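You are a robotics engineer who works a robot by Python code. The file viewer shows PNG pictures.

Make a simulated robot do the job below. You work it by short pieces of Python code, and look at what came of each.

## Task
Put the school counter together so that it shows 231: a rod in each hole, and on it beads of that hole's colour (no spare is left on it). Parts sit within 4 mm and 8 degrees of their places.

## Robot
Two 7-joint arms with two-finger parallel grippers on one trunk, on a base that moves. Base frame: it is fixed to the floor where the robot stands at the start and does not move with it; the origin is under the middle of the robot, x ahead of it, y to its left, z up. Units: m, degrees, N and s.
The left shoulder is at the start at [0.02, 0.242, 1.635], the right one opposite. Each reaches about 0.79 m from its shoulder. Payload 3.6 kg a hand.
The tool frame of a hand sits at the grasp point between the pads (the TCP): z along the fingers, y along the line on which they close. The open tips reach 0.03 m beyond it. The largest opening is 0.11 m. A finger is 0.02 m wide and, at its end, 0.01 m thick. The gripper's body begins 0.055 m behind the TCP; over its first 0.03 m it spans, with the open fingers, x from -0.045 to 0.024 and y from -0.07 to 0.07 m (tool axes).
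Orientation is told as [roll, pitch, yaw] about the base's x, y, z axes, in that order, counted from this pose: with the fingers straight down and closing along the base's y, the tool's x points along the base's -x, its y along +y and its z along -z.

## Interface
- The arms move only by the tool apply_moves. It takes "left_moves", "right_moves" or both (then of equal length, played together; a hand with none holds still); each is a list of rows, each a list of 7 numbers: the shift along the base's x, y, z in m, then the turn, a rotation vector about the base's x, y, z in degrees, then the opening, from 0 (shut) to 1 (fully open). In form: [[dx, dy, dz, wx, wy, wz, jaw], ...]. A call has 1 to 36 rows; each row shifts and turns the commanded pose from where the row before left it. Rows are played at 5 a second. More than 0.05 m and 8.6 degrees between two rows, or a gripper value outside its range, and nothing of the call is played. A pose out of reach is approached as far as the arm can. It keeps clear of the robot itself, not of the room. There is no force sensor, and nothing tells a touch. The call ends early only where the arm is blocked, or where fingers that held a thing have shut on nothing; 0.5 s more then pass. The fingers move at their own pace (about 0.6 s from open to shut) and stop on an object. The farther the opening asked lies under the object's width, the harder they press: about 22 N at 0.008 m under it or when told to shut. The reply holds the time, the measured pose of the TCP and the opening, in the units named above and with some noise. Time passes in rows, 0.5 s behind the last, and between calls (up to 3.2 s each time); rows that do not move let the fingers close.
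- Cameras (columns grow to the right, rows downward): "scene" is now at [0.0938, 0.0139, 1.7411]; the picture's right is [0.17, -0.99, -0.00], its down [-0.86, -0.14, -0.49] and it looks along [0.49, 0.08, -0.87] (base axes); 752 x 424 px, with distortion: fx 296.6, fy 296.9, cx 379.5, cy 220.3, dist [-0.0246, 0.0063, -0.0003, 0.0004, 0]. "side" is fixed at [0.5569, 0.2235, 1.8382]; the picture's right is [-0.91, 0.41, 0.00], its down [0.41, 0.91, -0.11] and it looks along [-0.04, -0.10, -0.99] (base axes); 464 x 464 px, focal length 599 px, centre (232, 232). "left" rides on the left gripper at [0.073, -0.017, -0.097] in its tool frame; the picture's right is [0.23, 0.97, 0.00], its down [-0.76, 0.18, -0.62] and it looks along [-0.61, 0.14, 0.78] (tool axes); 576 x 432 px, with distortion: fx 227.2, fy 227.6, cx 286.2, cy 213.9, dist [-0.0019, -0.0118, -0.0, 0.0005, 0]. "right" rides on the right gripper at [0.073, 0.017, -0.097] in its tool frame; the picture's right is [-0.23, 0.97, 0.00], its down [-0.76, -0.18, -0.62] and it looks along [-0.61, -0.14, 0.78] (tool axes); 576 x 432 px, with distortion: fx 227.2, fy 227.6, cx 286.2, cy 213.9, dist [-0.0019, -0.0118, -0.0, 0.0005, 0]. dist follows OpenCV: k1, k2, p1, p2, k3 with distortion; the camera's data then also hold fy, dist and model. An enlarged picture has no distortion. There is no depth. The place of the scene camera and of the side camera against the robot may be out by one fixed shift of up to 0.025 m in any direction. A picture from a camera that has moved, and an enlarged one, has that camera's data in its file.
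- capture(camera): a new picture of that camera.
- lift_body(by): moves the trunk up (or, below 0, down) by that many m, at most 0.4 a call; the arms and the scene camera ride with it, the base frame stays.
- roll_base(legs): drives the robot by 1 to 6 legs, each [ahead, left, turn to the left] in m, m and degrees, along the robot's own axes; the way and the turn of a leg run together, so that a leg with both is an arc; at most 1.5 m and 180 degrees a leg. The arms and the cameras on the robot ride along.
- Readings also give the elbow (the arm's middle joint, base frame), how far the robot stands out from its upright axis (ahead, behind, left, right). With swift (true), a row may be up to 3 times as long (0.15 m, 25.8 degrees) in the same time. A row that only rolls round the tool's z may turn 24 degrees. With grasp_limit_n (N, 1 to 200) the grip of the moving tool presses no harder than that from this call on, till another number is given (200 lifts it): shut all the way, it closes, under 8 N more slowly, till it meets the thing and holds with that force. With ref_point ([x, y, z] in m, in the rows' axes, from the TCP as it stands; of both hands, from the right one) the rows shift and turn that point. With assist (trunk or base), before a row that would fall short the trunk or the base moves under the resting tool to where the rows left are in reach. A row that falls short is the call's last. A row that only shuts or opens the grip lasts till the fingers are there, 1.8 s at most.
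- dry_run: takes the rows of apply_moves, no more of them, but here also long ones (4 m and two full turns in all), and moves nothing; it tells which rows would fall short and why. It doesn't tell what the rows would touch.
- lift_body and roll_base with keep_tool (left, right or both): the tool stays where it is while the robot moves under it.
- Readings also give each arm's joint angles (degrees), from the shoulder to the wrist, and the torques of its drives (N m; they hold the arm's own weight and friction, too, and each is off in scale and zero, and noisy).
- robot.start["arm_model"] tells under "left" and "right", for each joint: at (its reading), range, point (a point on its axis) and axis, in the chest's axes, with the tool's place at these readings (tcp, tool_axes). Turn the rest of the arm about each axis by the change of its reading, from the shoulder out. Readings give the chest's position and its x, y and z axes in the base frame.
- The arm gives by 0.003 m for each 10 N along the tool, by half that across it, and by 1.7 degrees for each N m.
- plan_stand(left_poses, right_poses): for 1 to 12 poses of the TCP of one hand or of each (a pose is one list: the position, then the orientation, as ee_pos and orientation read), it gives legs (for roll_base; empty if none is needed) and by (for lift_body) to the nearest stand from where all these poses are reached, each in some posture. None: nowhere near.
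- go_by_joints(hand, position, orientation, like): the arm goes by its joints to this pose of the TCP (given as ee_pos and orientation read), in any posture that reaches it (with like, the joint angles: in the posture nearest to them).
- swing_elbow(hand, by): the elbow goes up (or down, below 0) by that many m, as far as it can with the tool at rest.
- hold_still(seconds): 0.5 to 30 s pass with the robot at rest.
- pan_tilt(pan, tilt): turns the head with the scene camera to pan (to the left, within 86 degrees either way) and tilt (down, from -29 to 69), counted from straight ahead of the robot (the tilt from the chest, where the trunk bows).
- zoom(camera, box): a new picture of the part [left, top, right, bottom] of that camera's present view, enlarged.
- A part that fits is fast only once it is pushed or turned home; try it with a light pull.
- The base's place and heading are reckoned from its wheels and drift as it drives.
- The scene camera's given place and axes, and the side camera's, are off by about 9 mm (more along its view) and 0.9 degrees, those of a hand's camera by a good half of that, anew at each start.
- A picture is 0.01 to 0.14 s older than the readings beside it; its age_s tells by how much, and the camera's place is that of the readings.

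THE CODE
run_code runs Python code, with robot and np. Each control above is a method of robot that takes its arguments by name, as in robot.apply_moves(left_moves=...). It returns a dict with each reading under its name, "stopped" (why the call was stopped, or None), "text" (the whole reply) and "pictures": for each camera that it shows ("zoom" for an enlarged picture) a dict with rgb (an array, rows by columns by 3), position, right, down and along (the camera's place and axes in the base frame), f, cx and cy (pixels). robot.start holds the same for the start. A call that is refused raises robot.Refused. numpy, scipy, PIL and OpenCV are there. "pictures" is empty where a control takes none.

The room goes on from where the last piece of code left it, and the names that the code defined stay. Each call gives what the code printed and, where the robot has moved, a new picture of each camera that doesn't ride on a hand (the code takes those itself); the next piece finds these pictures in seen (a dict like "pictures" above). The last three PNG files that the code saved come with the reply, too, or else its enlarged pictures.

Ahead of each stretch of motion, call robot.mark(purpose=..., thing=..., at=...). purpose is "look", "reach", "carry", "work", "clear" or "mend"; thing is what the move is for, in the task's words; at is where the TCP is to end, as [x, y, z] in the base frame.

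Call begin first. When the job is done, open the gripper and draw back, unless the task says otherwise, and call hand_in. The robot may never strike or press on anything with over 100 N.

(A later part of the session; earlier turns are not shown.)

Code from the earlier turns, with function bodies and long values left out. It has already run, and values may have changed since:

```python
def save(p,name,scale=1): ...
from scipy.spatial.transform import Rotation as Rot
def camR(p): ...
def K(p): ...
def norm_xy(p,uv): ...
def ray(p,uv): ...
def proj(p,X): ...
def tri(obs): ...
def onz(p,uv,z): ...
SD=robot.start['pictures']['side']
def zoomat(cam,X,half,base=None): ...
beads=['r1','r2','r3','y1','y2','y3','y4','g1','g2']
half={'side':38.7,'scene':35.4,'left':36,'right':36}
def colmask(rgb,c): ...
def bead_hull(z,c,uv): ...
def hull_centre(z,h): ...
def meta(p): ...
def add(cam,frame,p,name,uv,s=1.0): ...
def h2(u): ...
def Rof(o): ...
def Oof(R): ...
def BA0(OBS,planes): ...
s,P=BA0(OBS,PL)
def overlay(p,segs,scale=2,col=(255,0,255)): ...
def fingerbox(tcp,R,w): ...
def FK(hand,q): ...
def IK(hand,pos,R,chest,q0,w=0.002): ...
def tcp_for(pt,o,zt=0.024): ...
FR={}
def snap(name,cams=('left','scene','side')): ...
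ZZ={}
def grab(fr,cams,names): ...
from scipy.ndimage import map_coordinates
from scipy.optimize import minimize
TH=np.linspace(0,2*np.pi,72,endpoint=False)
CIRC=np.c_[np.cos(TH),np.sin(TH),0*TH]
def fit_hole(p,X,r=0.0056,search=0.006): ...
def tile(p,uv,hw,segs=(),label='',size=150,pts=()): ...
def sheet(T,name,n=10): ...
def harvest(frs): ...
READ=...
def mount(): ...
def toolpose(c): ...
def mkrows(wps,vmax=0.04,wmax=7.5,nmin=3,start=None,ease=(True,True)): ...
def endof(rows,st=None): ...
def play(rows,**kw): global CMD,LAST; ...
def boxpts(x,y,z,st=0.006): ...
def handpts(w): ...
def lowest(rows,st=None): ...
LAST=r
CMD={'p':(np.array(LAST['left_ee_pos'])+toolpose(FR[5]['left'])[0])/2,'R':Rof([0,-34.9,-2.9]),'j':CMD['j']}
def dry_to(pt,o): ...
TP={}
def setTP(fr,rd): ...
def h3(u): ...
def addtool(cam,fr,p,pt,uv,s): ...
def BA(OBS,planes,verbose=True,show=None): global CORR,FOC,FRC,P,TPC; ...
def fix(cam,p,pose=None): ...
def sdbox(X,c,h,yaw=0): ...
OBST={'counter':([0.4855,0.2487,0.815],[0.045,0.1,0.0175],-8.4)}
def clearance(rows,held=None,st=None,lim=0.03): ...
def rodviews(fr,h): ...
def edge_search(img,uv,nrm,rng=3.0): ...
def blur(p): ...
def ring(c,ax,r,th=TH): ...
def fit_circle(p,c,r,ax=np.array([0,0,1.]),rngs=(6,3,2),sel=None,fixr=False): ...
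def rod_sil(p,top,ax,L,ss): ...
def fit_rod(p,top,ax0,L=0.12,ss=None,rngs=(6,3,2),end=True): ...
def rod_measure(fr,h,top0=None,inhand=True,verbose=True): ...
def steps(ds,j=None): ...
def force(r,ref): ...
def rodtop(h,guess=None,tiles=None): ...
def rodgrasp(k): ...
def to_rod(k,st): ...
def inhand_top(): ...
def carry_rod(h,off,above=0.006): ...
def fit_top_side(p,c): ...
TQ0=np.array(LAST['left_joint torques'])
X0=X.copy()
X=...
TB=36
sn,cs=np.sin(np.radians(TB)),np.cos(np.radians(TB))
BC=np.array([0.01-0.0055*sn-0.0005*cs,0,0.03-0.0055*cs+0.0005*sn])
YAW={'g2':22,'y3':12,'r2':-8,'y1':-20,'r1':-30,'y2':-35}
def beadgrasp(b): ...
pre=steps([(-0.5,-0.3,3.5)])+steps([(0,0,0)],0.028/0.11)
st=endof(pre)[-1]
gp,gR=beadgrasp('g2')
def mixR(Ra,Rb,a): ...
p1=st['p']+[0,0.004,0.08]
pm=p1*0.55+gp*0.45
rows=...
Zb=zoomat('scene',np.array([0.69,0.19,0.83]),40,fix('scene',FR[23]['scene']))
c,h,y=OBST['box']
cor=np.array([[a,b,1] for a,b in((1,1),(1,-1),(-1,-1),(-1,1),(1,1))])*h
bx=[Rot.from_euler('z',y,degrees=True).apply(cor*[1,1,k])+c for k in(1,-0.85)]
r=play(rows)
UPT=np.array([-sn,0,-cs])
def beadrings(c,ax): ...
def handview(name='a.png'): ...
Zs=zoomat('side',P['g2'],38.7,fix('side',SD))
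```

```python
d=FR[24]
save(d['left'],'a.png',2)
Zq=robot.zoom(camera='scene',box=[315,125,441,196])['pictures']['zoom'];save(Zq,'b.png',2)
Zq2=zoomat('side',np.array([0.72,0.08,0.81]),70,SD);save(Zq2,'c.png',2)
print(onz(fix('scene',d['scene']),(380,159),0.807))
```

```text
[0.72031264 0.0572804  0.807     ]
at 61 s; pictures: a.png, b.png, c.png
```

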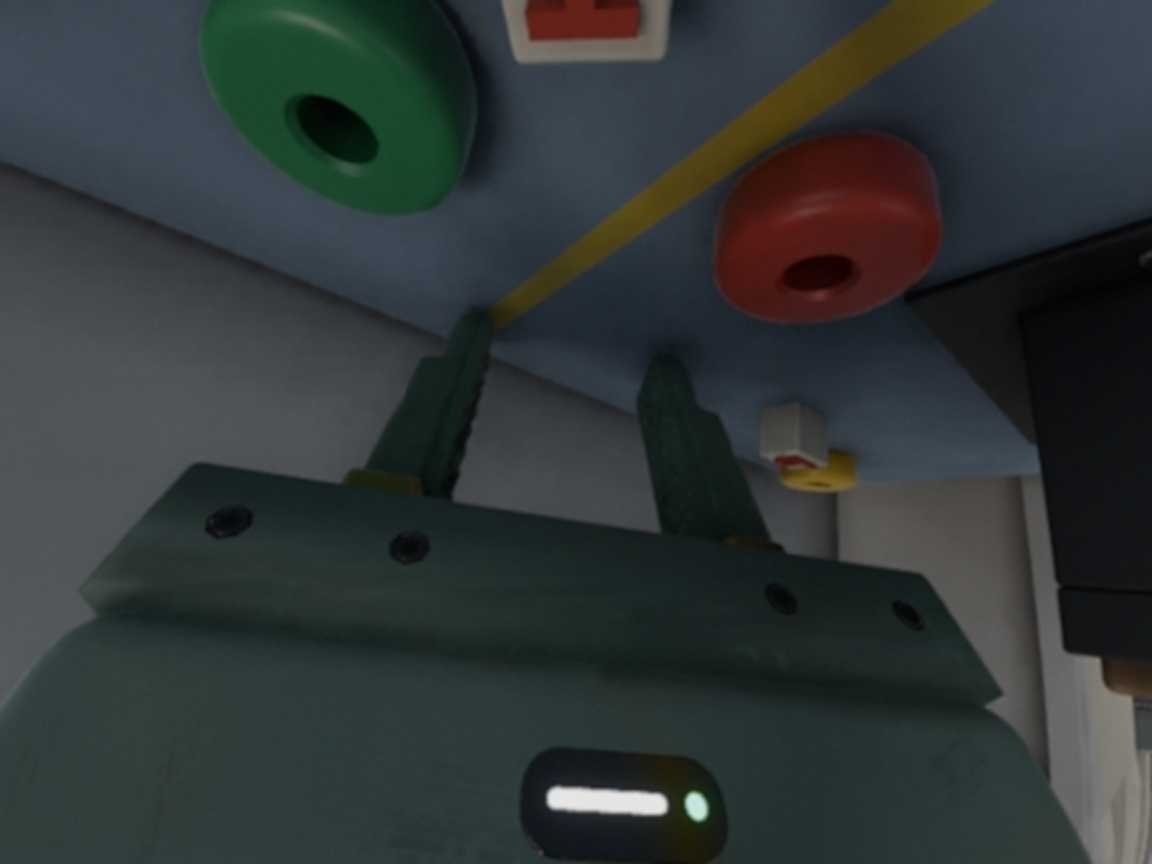

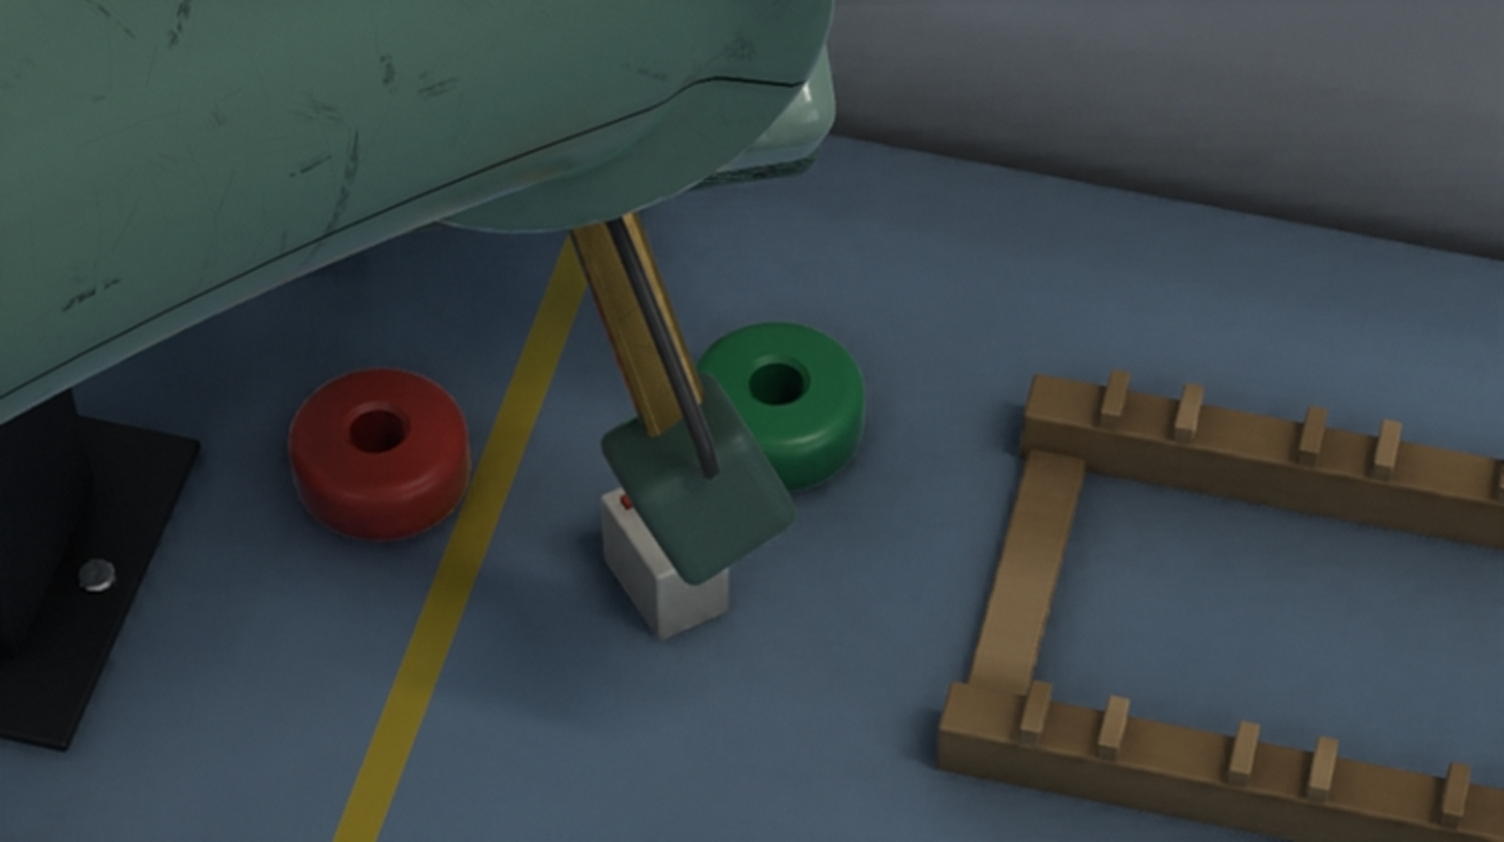

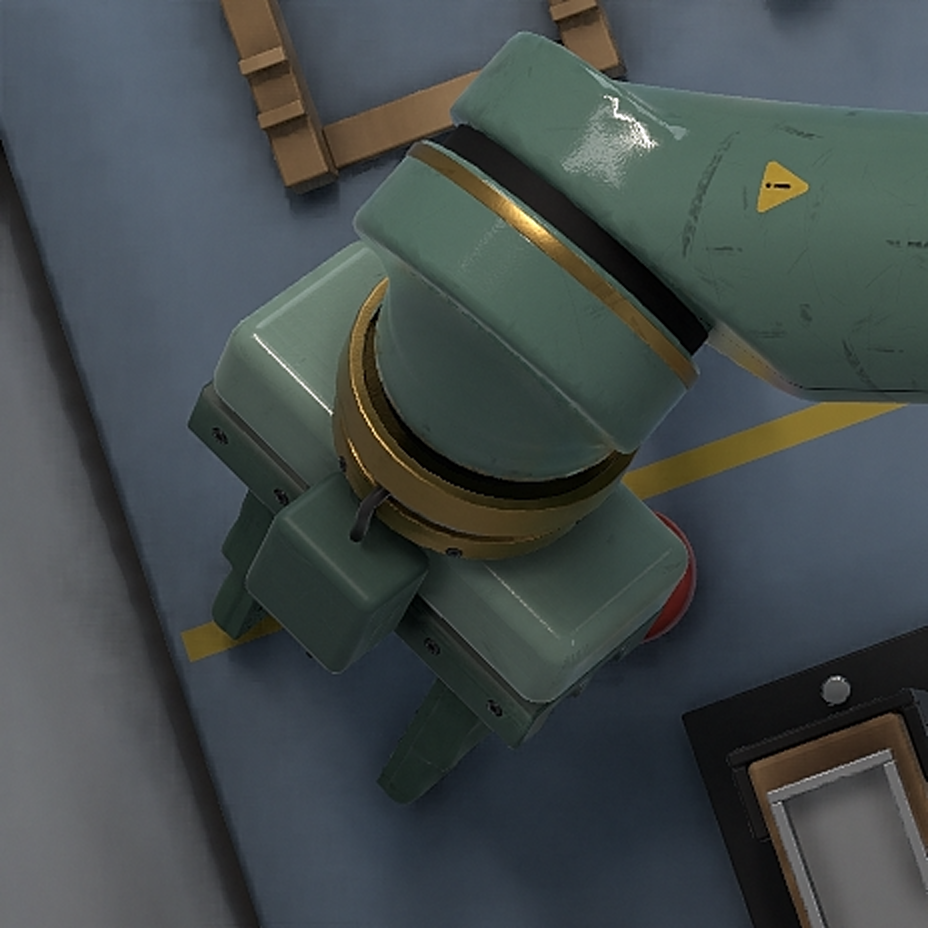

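```python
def locate_bead(b,guess,cams,pose=None,T=None):
    ob=[]
    for cam in cams:
        p=robot.capture(camera=cam)['pictures'][cam];ps=pose if cam=='left' else None
        f=fix(cam,zoomat(cam,guess,half[cam] if cam!='left' else 60,fix(cam,p,ps)),ps)
        c,rad,q=fit_hole(f,guess+[0,0,0.007],0.0055,0.006);print(b,cam,c.round(4),round(rad,2),round(q,2));ob.append(c)
        if T is not None:
            cc=proj(f,c+CIRC*rad*1e-3);T.append(tile(f,proj(f,c)[0],np.ptp(cc,axis=0).max()*1.8,pts=cc[::4],size=300,label=b+' '+cam))
    return np.mean(ob,axis=0)-[0,0,0.007]
T=[];G2OLD=P['g2'].copy()
g=onz(fix('scene',Zq),h2((777,383)),0.814)-[0,0,0.007]
P['g2']=locate_bead('g2',g,('scene','left'),TP[24],T);sheet(T,'a.png',2)
OBST['bead_g2']=(P['g2'],[0.013,0.013,0.008],0)
for yw in(-25,-15,-8,0):
    YAW['g2']=yw;gp,gR=beadgrasp('g2');print(yw);clearance([[0,0,0,0,0,0,0.05/0.11]],st={'p':gp,'R':gR,'j':0.05/0.11})
YAW['g2']=-10;gp,gR=beadgrasp('g2');gp=gp-[0.0003,0,0.0005]
pm=(CMD['p']+gp)/2+[0,0,0.04]
rows,e=mkrows([(CMD['p']+[-0.001,-0.002,0.025],mixR(CMD['R'],gR,0.05),0.05),(pm,mixR(CMD['R'],gR,0.55),0.05),(gp+[0,0,0.028],gR,0.05),(gp,gR,0.05)],vmax=0.022)
print(len(rows));clearance(rows);print(robot.dry_run(left_moves=rows)['text'])
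```

```text
g2 scene [0.7197 0.0571 0.814 ] 5.48 0.54
g2 left [0.7215 0.0584 0.814 ] 5.61 0.78
-25
   ('hand', 'blkT') {0: 18}
   ('hand', 'rack') {0: 10}
   ('hand', 'table') {0: 4}
   ('hand', 'bead_r3') {0: 22}
   ('hand', 'bead_g2') {0: 8}
-15
   ('hand', 'blkT') {0: 17}
   ('hand', 'rack') {0: 10}
   ('hand', 'table') {0: 4}
   ('hand', 'bead_r3') {0: 19}
   ('hand', 'bead_g2') {0: 9}
-8
   ('hand', 'blkT') {0: 14}
   ('hand', 'rack') {0: 9}
   ('hand', 'table') {0: 4}
   ('hand', 'bead_r3') {0: 18}
   ('hand', 'bead_g2') {0: 10}
0
   ('hand', 'blkD') {0: 25}
   ('hand', 'blkT') {0: 11}
   ('hand', 'rack') {0: 7}
   ('hand', 'table') {0: 4}
   ('hand', 'bead_r3') {0: 20}
   ('hand', 'bead_g2') {0: 12}
11
   ('hand', 'blkT') {0: 25, 7: 27, 8: 20, 9: 16, 10: 14}
   ('hand', 'box') {0: 13, 1: 13, 2: 13, 3: 19, 4: 25}
   ('hand', 'wall') {0: 15, 1: 15, 2: 16, 3: 22}
   ('hand', 'table') {0: 5, 1: 11, 2: 23, 7: 25, 8: 13, 9: 6, 10: 3}
   ('hand', 'bead_r3') {0: 28, 8: 23, 9: 19, 10: 18}
   ('hand', 'bead_g2') {4: 30, 5: 25, 6: 21, 7: 14, 8: 10, 9: 10, 10: 10}
   ('hand', 'rack') {6: 24, 7: 14, 8: 11, 9: 9, 10: 9}
every row is in reach
at 61 s; pictures: scene, side, a.png
```

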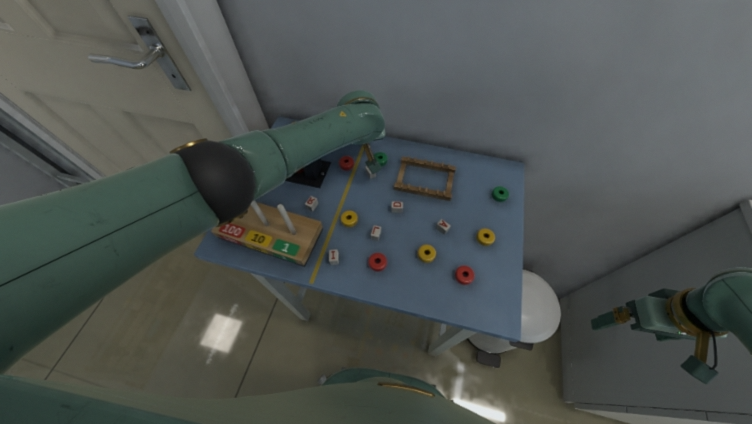

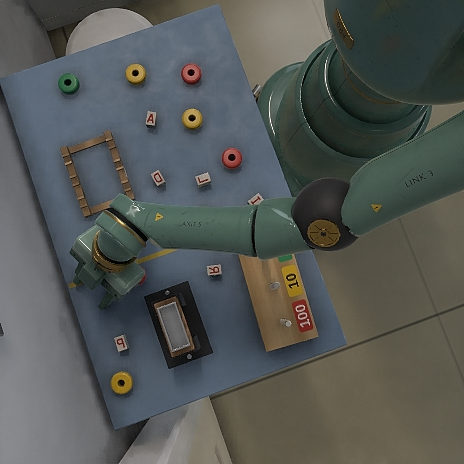

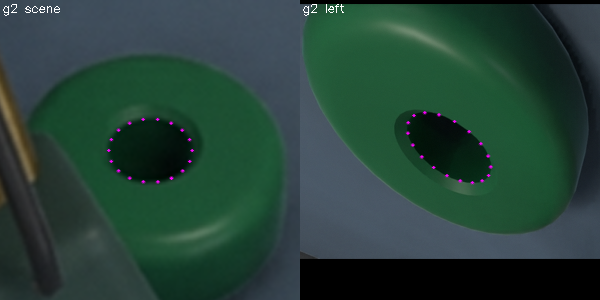

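```python
robot.mark(purpose='mend',thing='green bead',at=gp.tolist())
r=play(rows);d=snap(25);setTP(25,READ[-1]);Zg=handview()
```

```text
t 63.5 stopped None cmd [0.7104 0.0595 0.8316] ee-cmd [-0.7  0.   1.3] cam-cmd [ 0.1 -0.6 -0.6] rot [-0.02 -0.1  -0.4 ] w 0.0499
   q [51.2, 16.0, -68.4, 62.2, 39.7, -56.2, 59.6] tq [22.76, -1.4, 4.17, 3.93, -0.29, 0.3, -0.01] elbow [0.3802, 0.2504, 1.0673] chest [0.1299, -0.0508, 1.2746]
bore vs nominal (fwd,left) [2.31 0.32] r 5.16 0.51
at 63 s; pictures: scene, side, a.png
```

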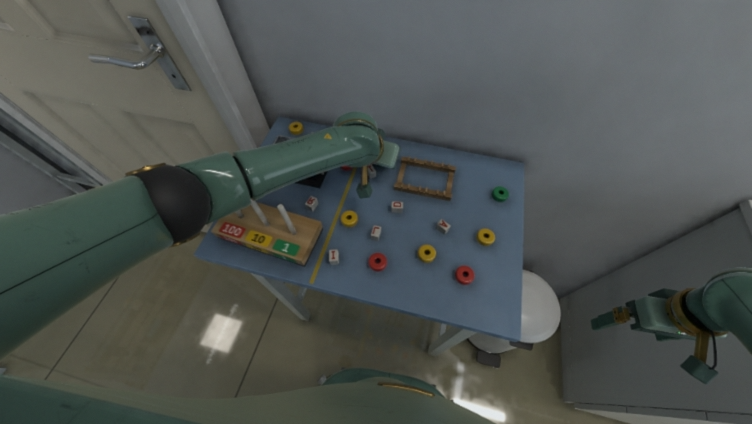

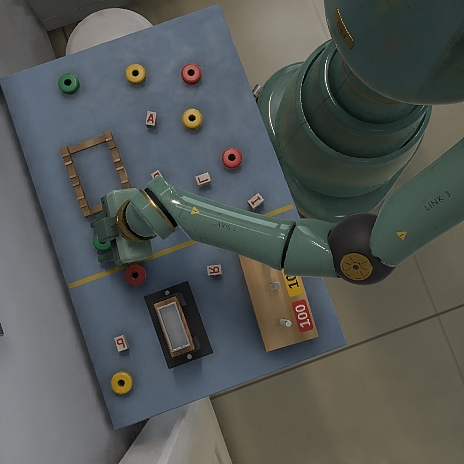

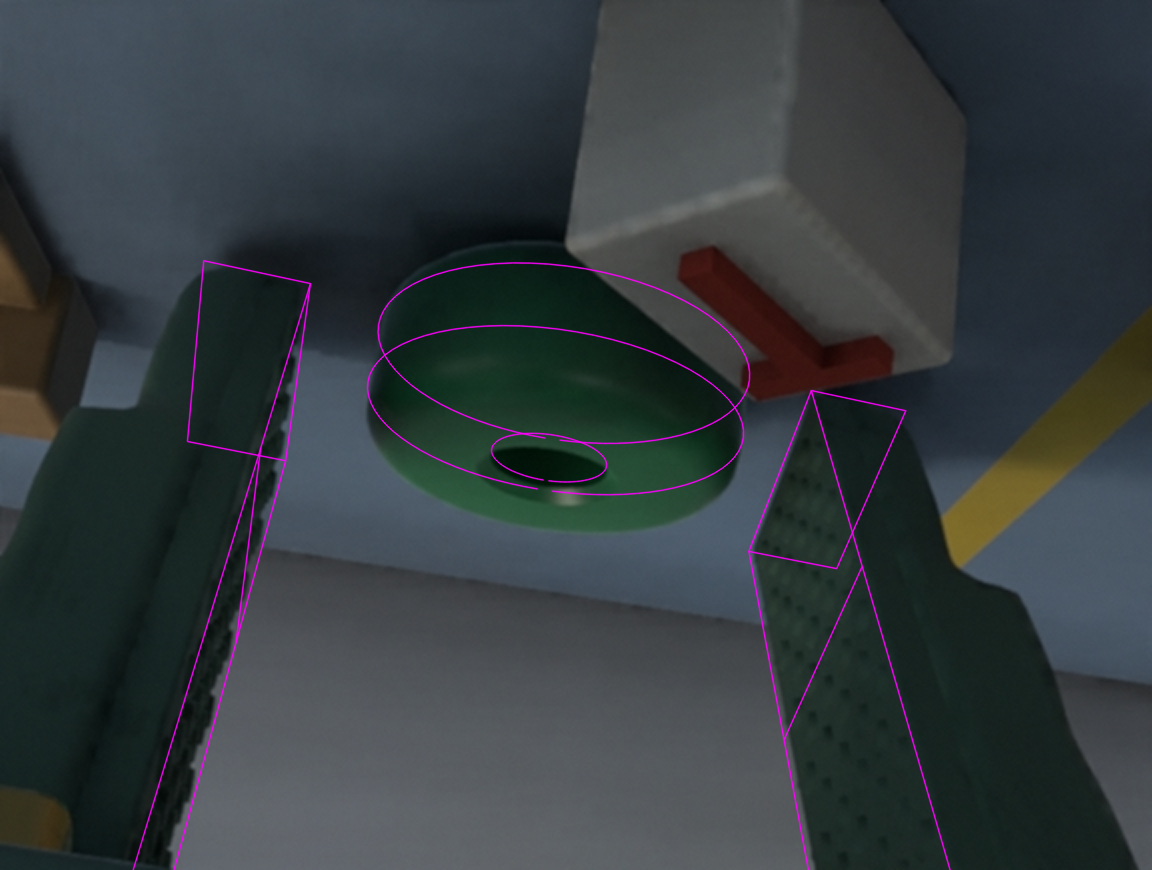

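```python
robot.mark(purpose='reach',thing='green bead',at=gp.tolist())
r=play([[0,0,0,0,0,0,0.0]]);Zg=handview()
RB=Rof([0,-TB,-8.4])
beadpts=np.vstack([ring(BC+UPT*k,UPT,rr,TH[::3]) for k,rr in((-0.008,0.013),(-0.003,0.018),(0.003,0.018),(-0.008,0.008))])
RT={'h1':P['h1']+[0,0.0005,0.096]}
def carry_bead(h,off=(0,0,0),above=0.006):
    pe=RT[h]+[0,0,0.008+above]-RB@BC-np.array(off);p0=CMD['p']
    pm=p0*0.55+pe*0.45;pm[2]=pe[2]+0.012
    dirn=(p0-pe)*[1,1,0];dirn/=np.linalg.norm(dirn)
    return mkrows([(p0+[0,0,0.03],CMD['R'],0),(pm,mixR(CMD['R'],RB,0.55),0),(pe+dirn*0.014+[0,0,0.013],RB,0),(pe,RB,0)],vmax=0.032)
del OBST['bead_g2']
rows,e=carry_bead('h1');print(len(rows));clearance(rows,(beadpts,0.036),lim=0.035);print(robot.dry_run(left_moves=rows+steps([(0,0,-25)]*4))['text'])
```

```text
t 64.5 stopped None cmd [0.7104 0.0595 0.8316] ee-cmd [-0.6 -0.8 -0. ] cam-cmd [ 0.6 -0.8  1.1] rot [ 0.08 -0.01 -0.34] w 0.0354
   q [51.3, 15.8, -68.3, 61.9, 39.9, -56.2, 59.4] tq [22.77, -1.0, 4.13, 4.21, -0.29, 0.28, 0.01] elbow [0.3809, 0.2498, 1.0683] chest [0.1299, -0.0509, 1.2746]
bore vs nominal (fwd,left) [3.66 0.17] r 5.2 0.47
15
   ('hand', 'blkT') {0: 14, 1: 20, 2: 31}
   ('hand', 'rack') {0: 16, 1: 19, 2: 24}
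   ('hand', 'table') {0: 5, 1: 15}
   ('hand', 'bead_r3') {0: 25, 1: 29}
   ('hand', 'bead_y3') {0: 35}
   ('held', 'blkT') {0: 11, 1: 11, 2: 16, 3: 35}
   ('held', 'rack') {0: 31, 1: 31, 2: 34}
   ('held', 'table') {0: 3, 1: 13, 2: 33}
   ('held', 'rod_h1') {11: 21, 12: 18, 13: 10, 14: 6}
   ('hand', 'rod_h1') {11: 31, 12: 23, 13: 17, 14: 15}
   ('hand', 'rod_h10') {13: 30, 14: 27}
every row is in reach
at 65 s; pictures: scene, side, a.png
```

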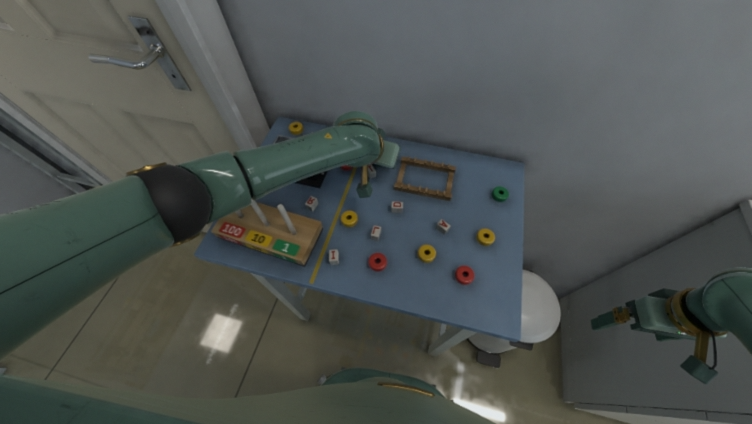

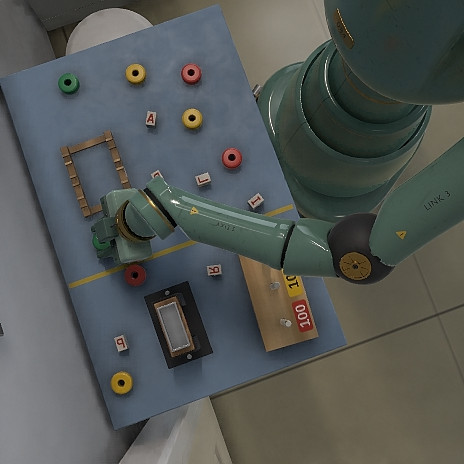

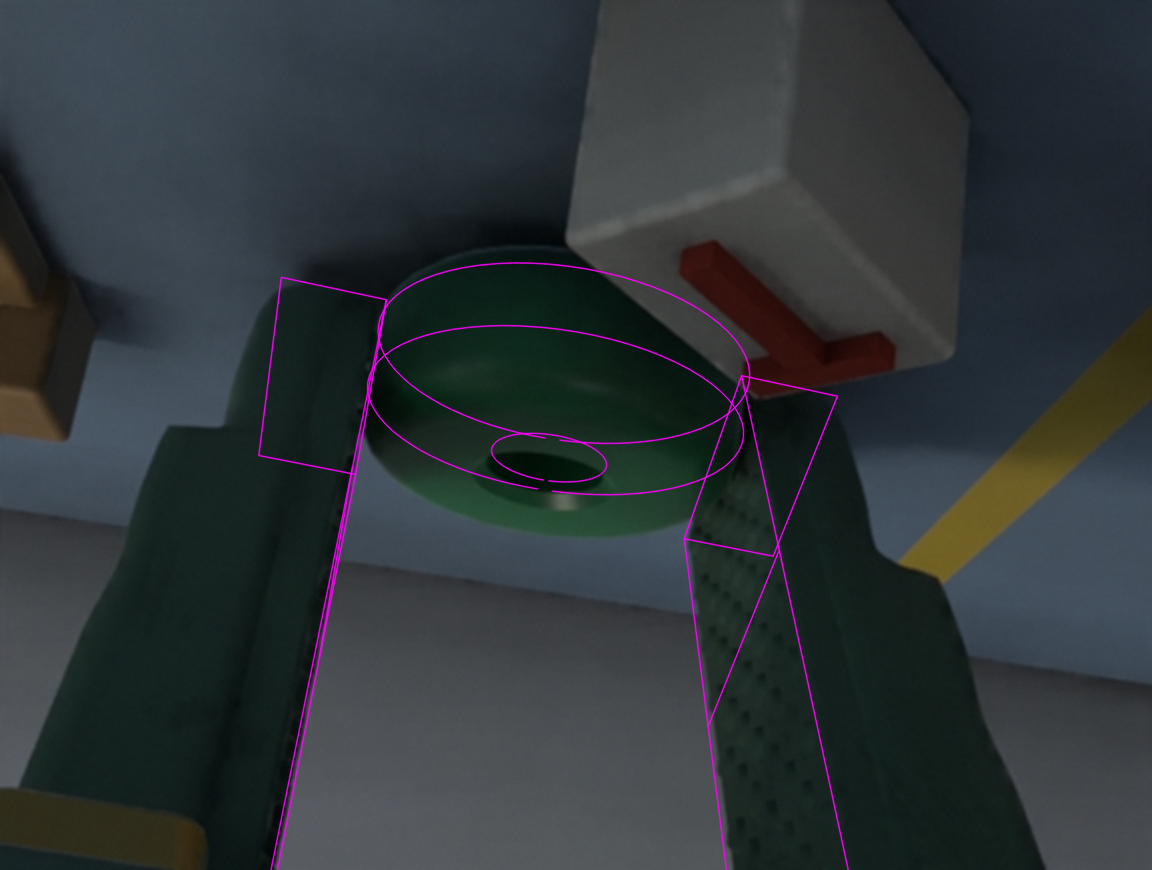

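```python
setTP(26,READ[-1])
Zs=zoomat('side',P['g2'],38.7,fix('side',SD));f=fix('side',Zs)
f['rgb']=(255*(f['rgb']/255.)**0.6).astype(np.uint8)
save(overlay(f,fingerbox(*TP[26],0.0354)+beadrings(TP[26][0]+TP[26][1]@BC,np.array([0,0,1.]))[:2],3),'a.png')
```

```text
at 65 s; pictures: a.png
```

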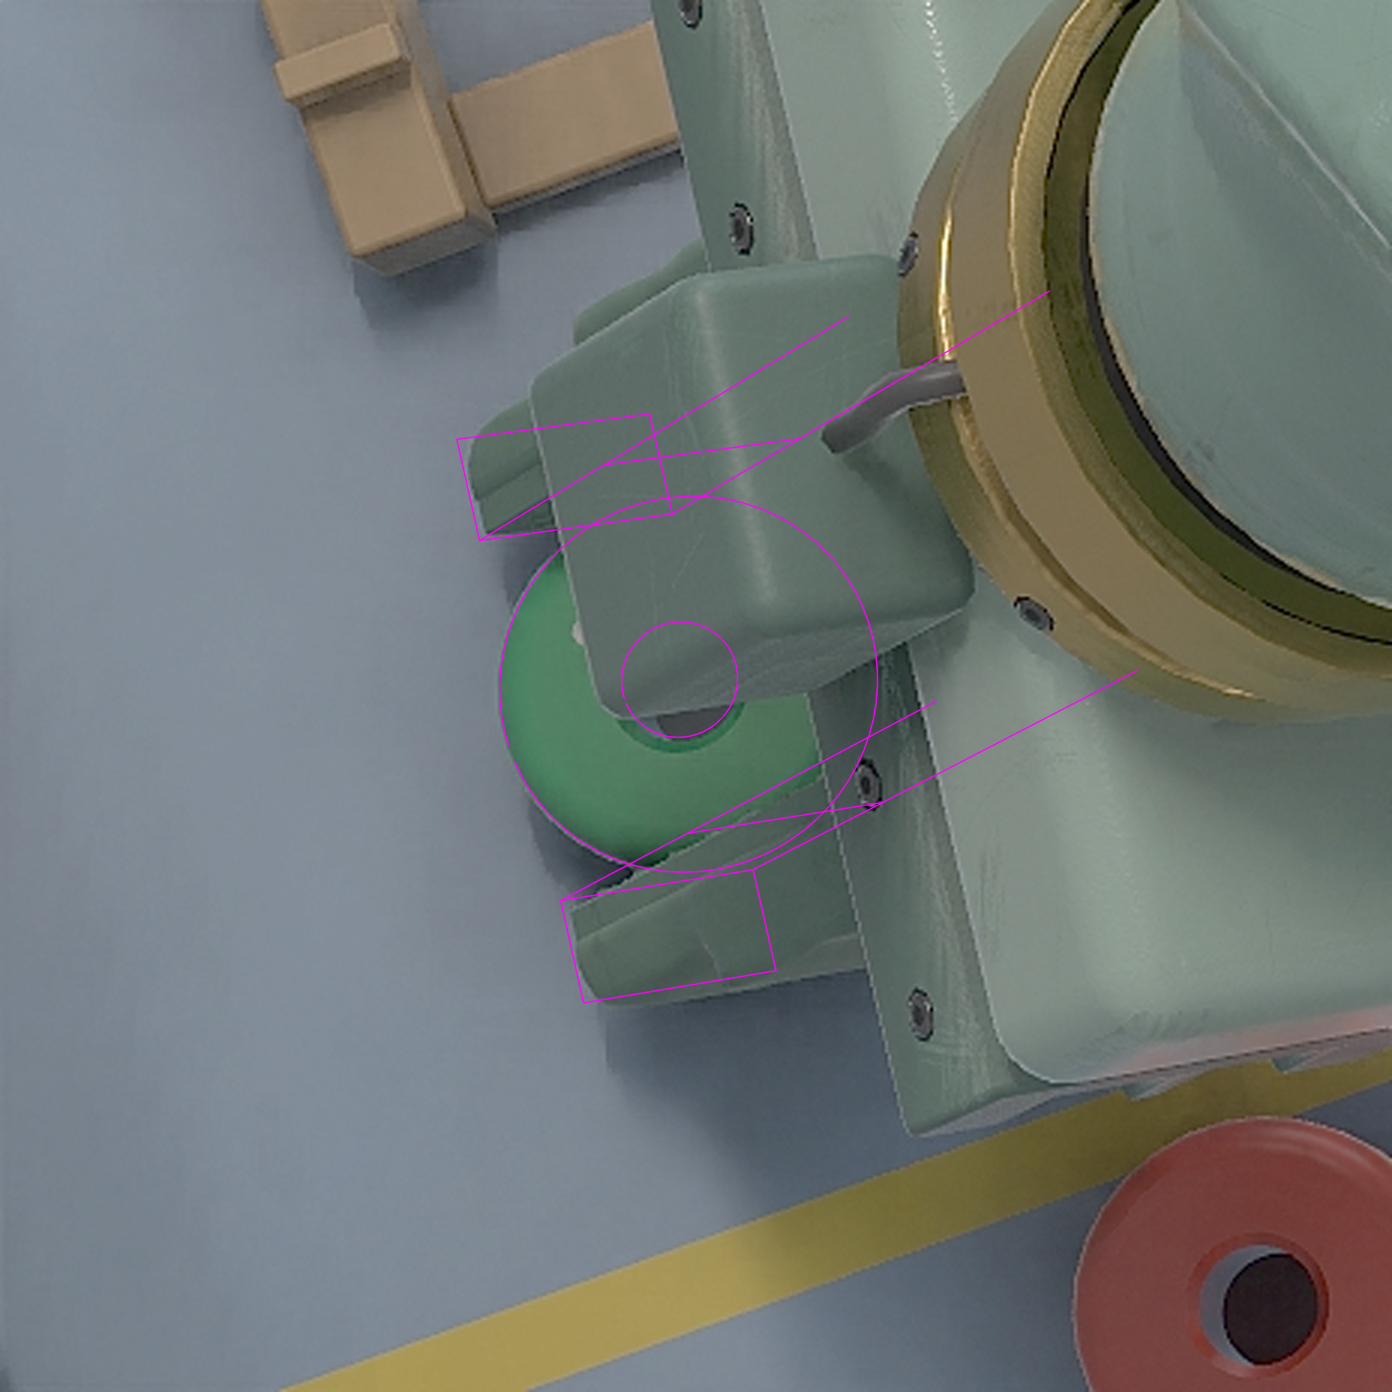

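```python
rows,e=carry_bead('h1',(0.0008,0,0))
robot.mark(purpose='carry',thing='green bead',at=(e['p']-[0,0,0.102]).tolist())
r=play(rows)
def beadviews(fr,h):
    d=snap(fr);setTP(fr,READ[-1]);tp,tR=TP[fr];c=tp+tR@BC;V={}
    V['sd']=zoomat('side',c,38.7,fix('side',SD));V['sc']=zoomat('scene',c,35.4,fix('scene',d['scene']));V['l']=robot.zoom(camera='left',box=[200,95,380,230])['pictures']['zoom']
    d['V']=V;segs=beadrings(c,tR@UPT)[:2]+[RT[h]+CIRC*0.0038];T=[]
    for k,cam in(('sd','side'),('sc','scene'),('l','left')):
        f=fix(cam,V[k],TP[fr] if cam=='left' else None);hw=f['f']*0.032/((c-f['position'])@f['along'])
        T.append(tile(f,proj(f,c-[0,0,0.005])[0],hw,pts=np.vstack([proj(f,s_[::3]) for s_ in segs]),size=600))
    sheet(T,'a.png',3);return V
V=beadviews(27,'h1')
```

```text
t 68.0 stopped None cmd [0.4707 0.1904 0.9674] ee-cmd [-0.7  0.8 -1.5] cam-cmd [-0.5  1.7 -1. ] rot [-0.16  0.02 -0.22] w 0.0354
   q [33.2, 66.7, -61.8, 140.4, 45.2, -84.0, 90.7] tq [9.62, 5.7, 4.27, 4.36, -0.54, 0.02, 0.06] elbow [0.232, 0.466, 1.1481] chest [0.1298, -0.0507, 1.2742]
at 68 s; pictures: scene, side, a.png
```

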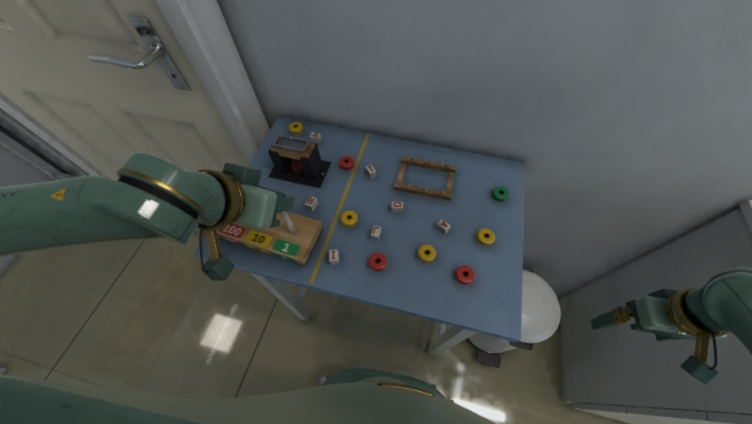

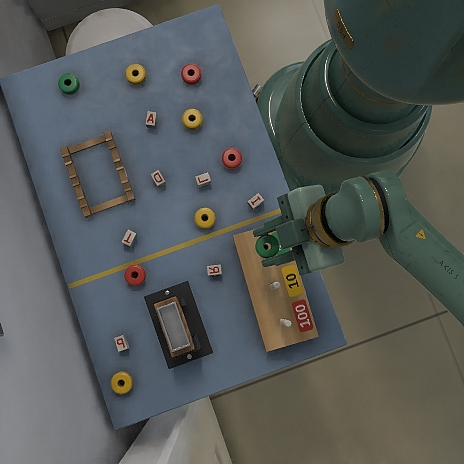

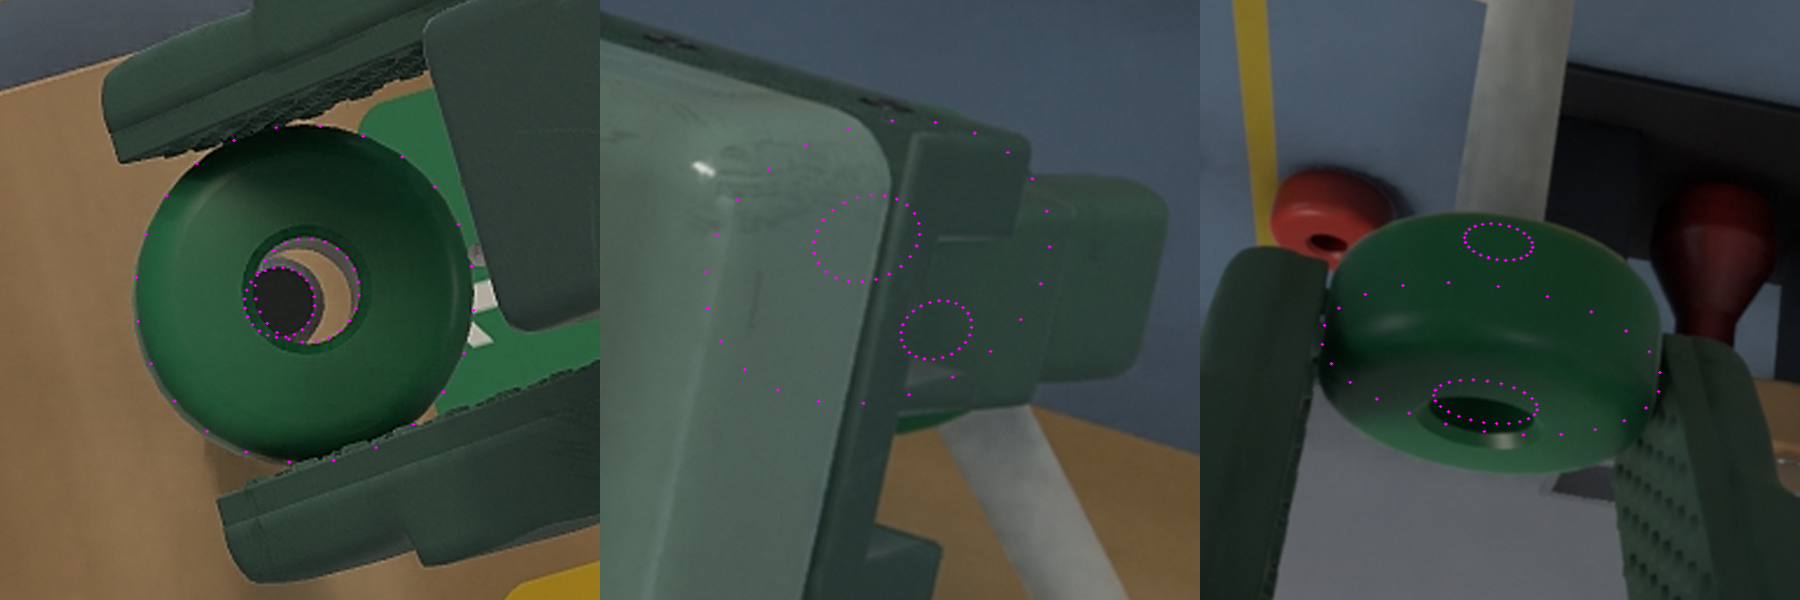

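```python
def fit_rings(p,c,rings,search=2.5):
    img=blur(p);X=np.vstack([np.c_[CIRC[:,:2]*r,np.full(len(CIRC),dz)] for r,dz in rings]);N=np.vstack([CIRC for _ in rings])*0.00025
    def sc(x):
        Y=c+[x[0]*1e-3,x[1]*1e-3,0]+X;a=proj(p,Y-N);b=proj(p,Y+N)
        e=np.stack([map_coordinates(img[...,k],a.T[::-1],order=1)-map_coordinates(img[...,k],b.T[::-1],order=1) for k in range(3)],1)
        return -np.sqrt(np.linalg.norm(e,axis=1)).mean()
    G=np.arange(-search,search+.01,0.2);x=np.array(min((sc([a,b]),a,b) for a in G for b in G)[1:])
    s=minimize(sc,x,method='Nelder-Mead',options=dict(initial_simplex=np.vstack([x,x+np.eye(2)*0.1]),xatol=0.01))
    return c+[s.x[0]*1e-3,s.x[1]*1e-3,0],-s.fun
def bead_measure(fr,h):
    tp,tR=TP[fr];f=fix('side',FR[fr]['V']['sd']);c0=tp+tR@BC
    c,q=fit_rings(f,c0,[(0.0055,0.007),(0.0065,0.008),(0.018,0.0)])
    t,q2=fit_rings(f,RT[h],[(0.0038,0),(0.005,-0.0012)],0.8)
    print('bead vs model',((c-c0)*1e3).round(2),round(q,2),'rod vs before',((t-RT[h])*1e3).round(2),round(q2,2),'bead-rod',((c-t)*1e3).round(2),'bead vs cmd',((c-CMD['p']-CMD['R']@BC)*1e3).round(2))
    fl=fix('left',FR[fr]['V']['l'],TP[fr])
    sheet([tile(f,proj(f,c)[0],85,pts=np.vstack([proj(f,c+[0,0,0.007]+CIRC[::3]*0.0055),proj(f,c+CIRC[::3]*0.018),proj(f,t+CIRC[::4]*0.0038)]),size=450),
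           tile(fl,proj(fl,c)[0],140,pts=np.vstack([proj(fl,c+[0,0,0.008]+CIRC[::3]*0.0065),proj(fl,c+[0,0,-0.0075]+CIRC[::3]*0.0152),proj(fl,c+[0,0,0.0075]+CIRC[::3]*0.0152)]),size=450)],'a.png',2)
    return c,t
c,t=bead_measure(27,'h1')
```

```text
bead vs model [-0.18 -0.27  0.  ] 5.67 rod vs before [ 0.05 -0.03  0.  ] 5.54 bead-rod [-1.66  0.94 12.74] bead vs cmd [-0.81  0.92 -1.26]
at 68 s; pictures: a.png
```

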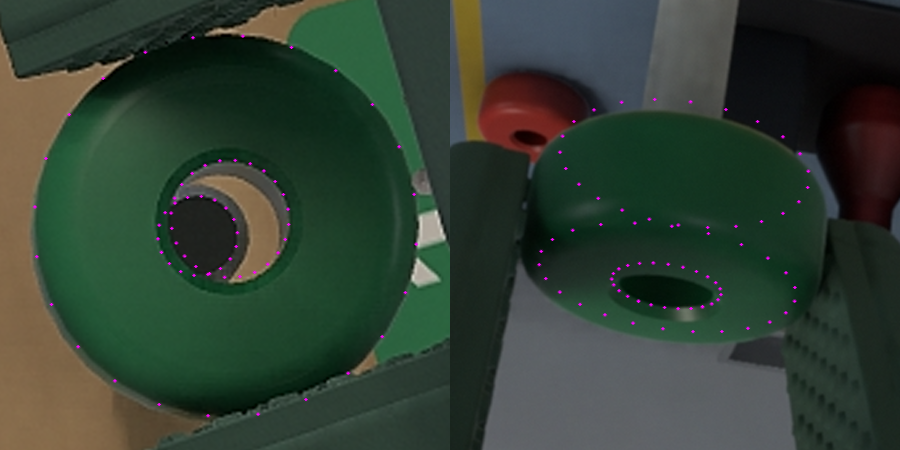

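```python
TQ0=np.array(LAST['left_joint torques']);dx,dy=(t-c)[:2]*1e3
r=play(steps([(dx*0.65,dy*0.65,-1.5),(dx*0.35,dy*0.35,-2),(0,0,-3),(0,0,-4),(0,0,-4.5)]));print(force(r,TQ0))
V=beadviews(28,'h1')
dz=(TP[28][0]-CMD['p'])[2];print(dz)
```

```text
t 69.4 stopped None cmd [0.4724 0.1894 0.9524] ee-cmd [-1.1  0.6 -1.4] cam-cmd [0.8 0.6 0.2] rot [-0.15  0.12 -0.22] w 0.0354
   q [31.9, 65.5, -62.5, 138.3, 42.4, -82.2, 90.0] tq [9.58, 5.46, 4.03, 3.89, -0.57, 0.12, 0.05] elbow [0.2358, 0.465, 1.1416] chest [0.1298, -0.0507, 1.2742]
[ 1.7 -0.8 -2.1]
-0.0005836781440671235
at 69 s; pictures: scene, side, a.png
```

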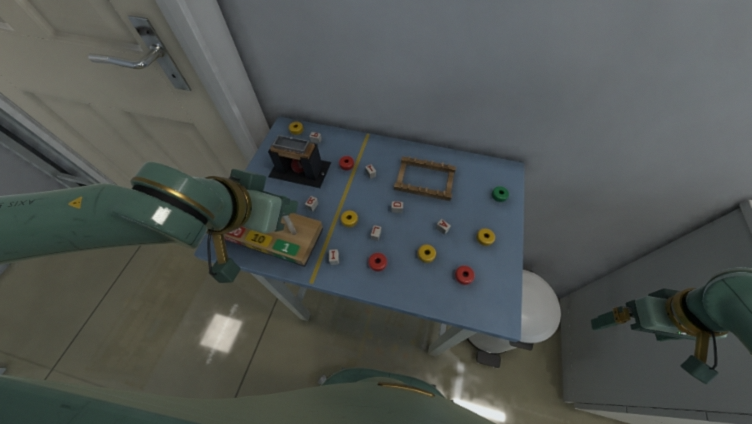

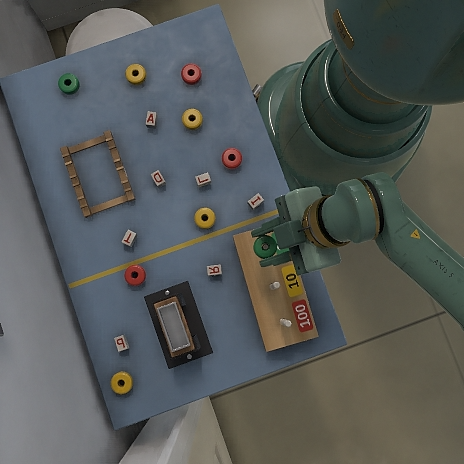

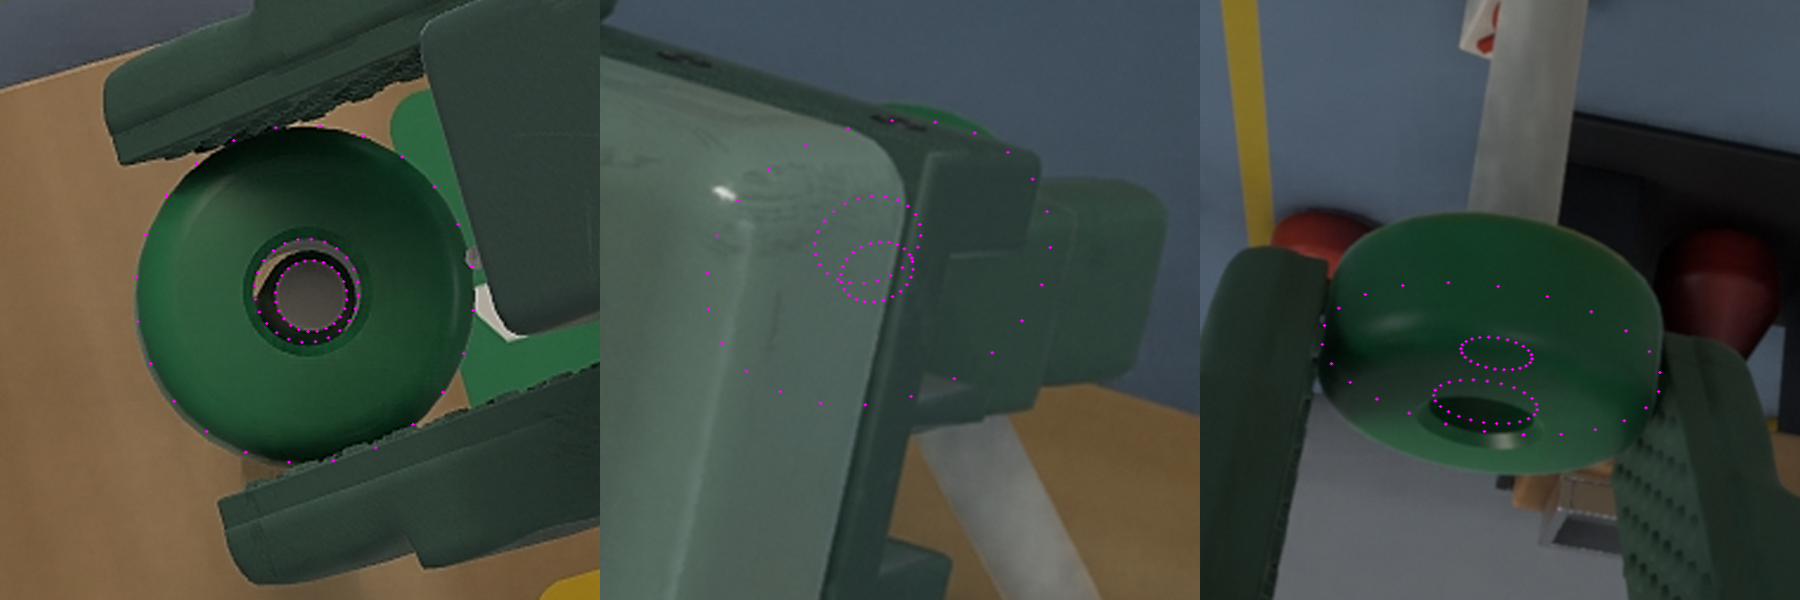

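```python
def slide(dv):
    n=max(4,int(np.ceil(abs(dv[2])/14))+2);w=np.ones(n);w[0]=0.5;w[-1]=0.2;w[-2]=0.55;w/=w.sum();return steps([np.array(dv)*k for k in w])
r=play(slide((0,-0.4,-85.8)));print(force(r,TQ0))
V=beadviews(29,'h1');print((TP[29][0]+TP[29][1]@BC-P['h1'])*1e3)
save(FR[29]['left'],'b.png',2)
```

```text
t 71.6 stopped None cmd [0.4724 0.189  0.8666] ee-cmd [ 0.5  1.2 -0.2] cam-cmd [0.4 1.5 0.2] rot [-0.15  0.12 -0.22] w 0.0354
   q [26.0, 59.8, -68.0, 125.1, 26.1, -69.9, 88.6] tq [9.87, 5.59, 4.11, 4.64, -0.47, 0.11, -0.02] elbow [0.2234, 0.446, 1.1088] chest [0.1297, -0.0507, 1.2745]
[-0.5 -0.4  0.3]
[1.26316795 0.3728218  9.1695392 ]
at 72 s; pictures: scene, side, a.png, b.png
```

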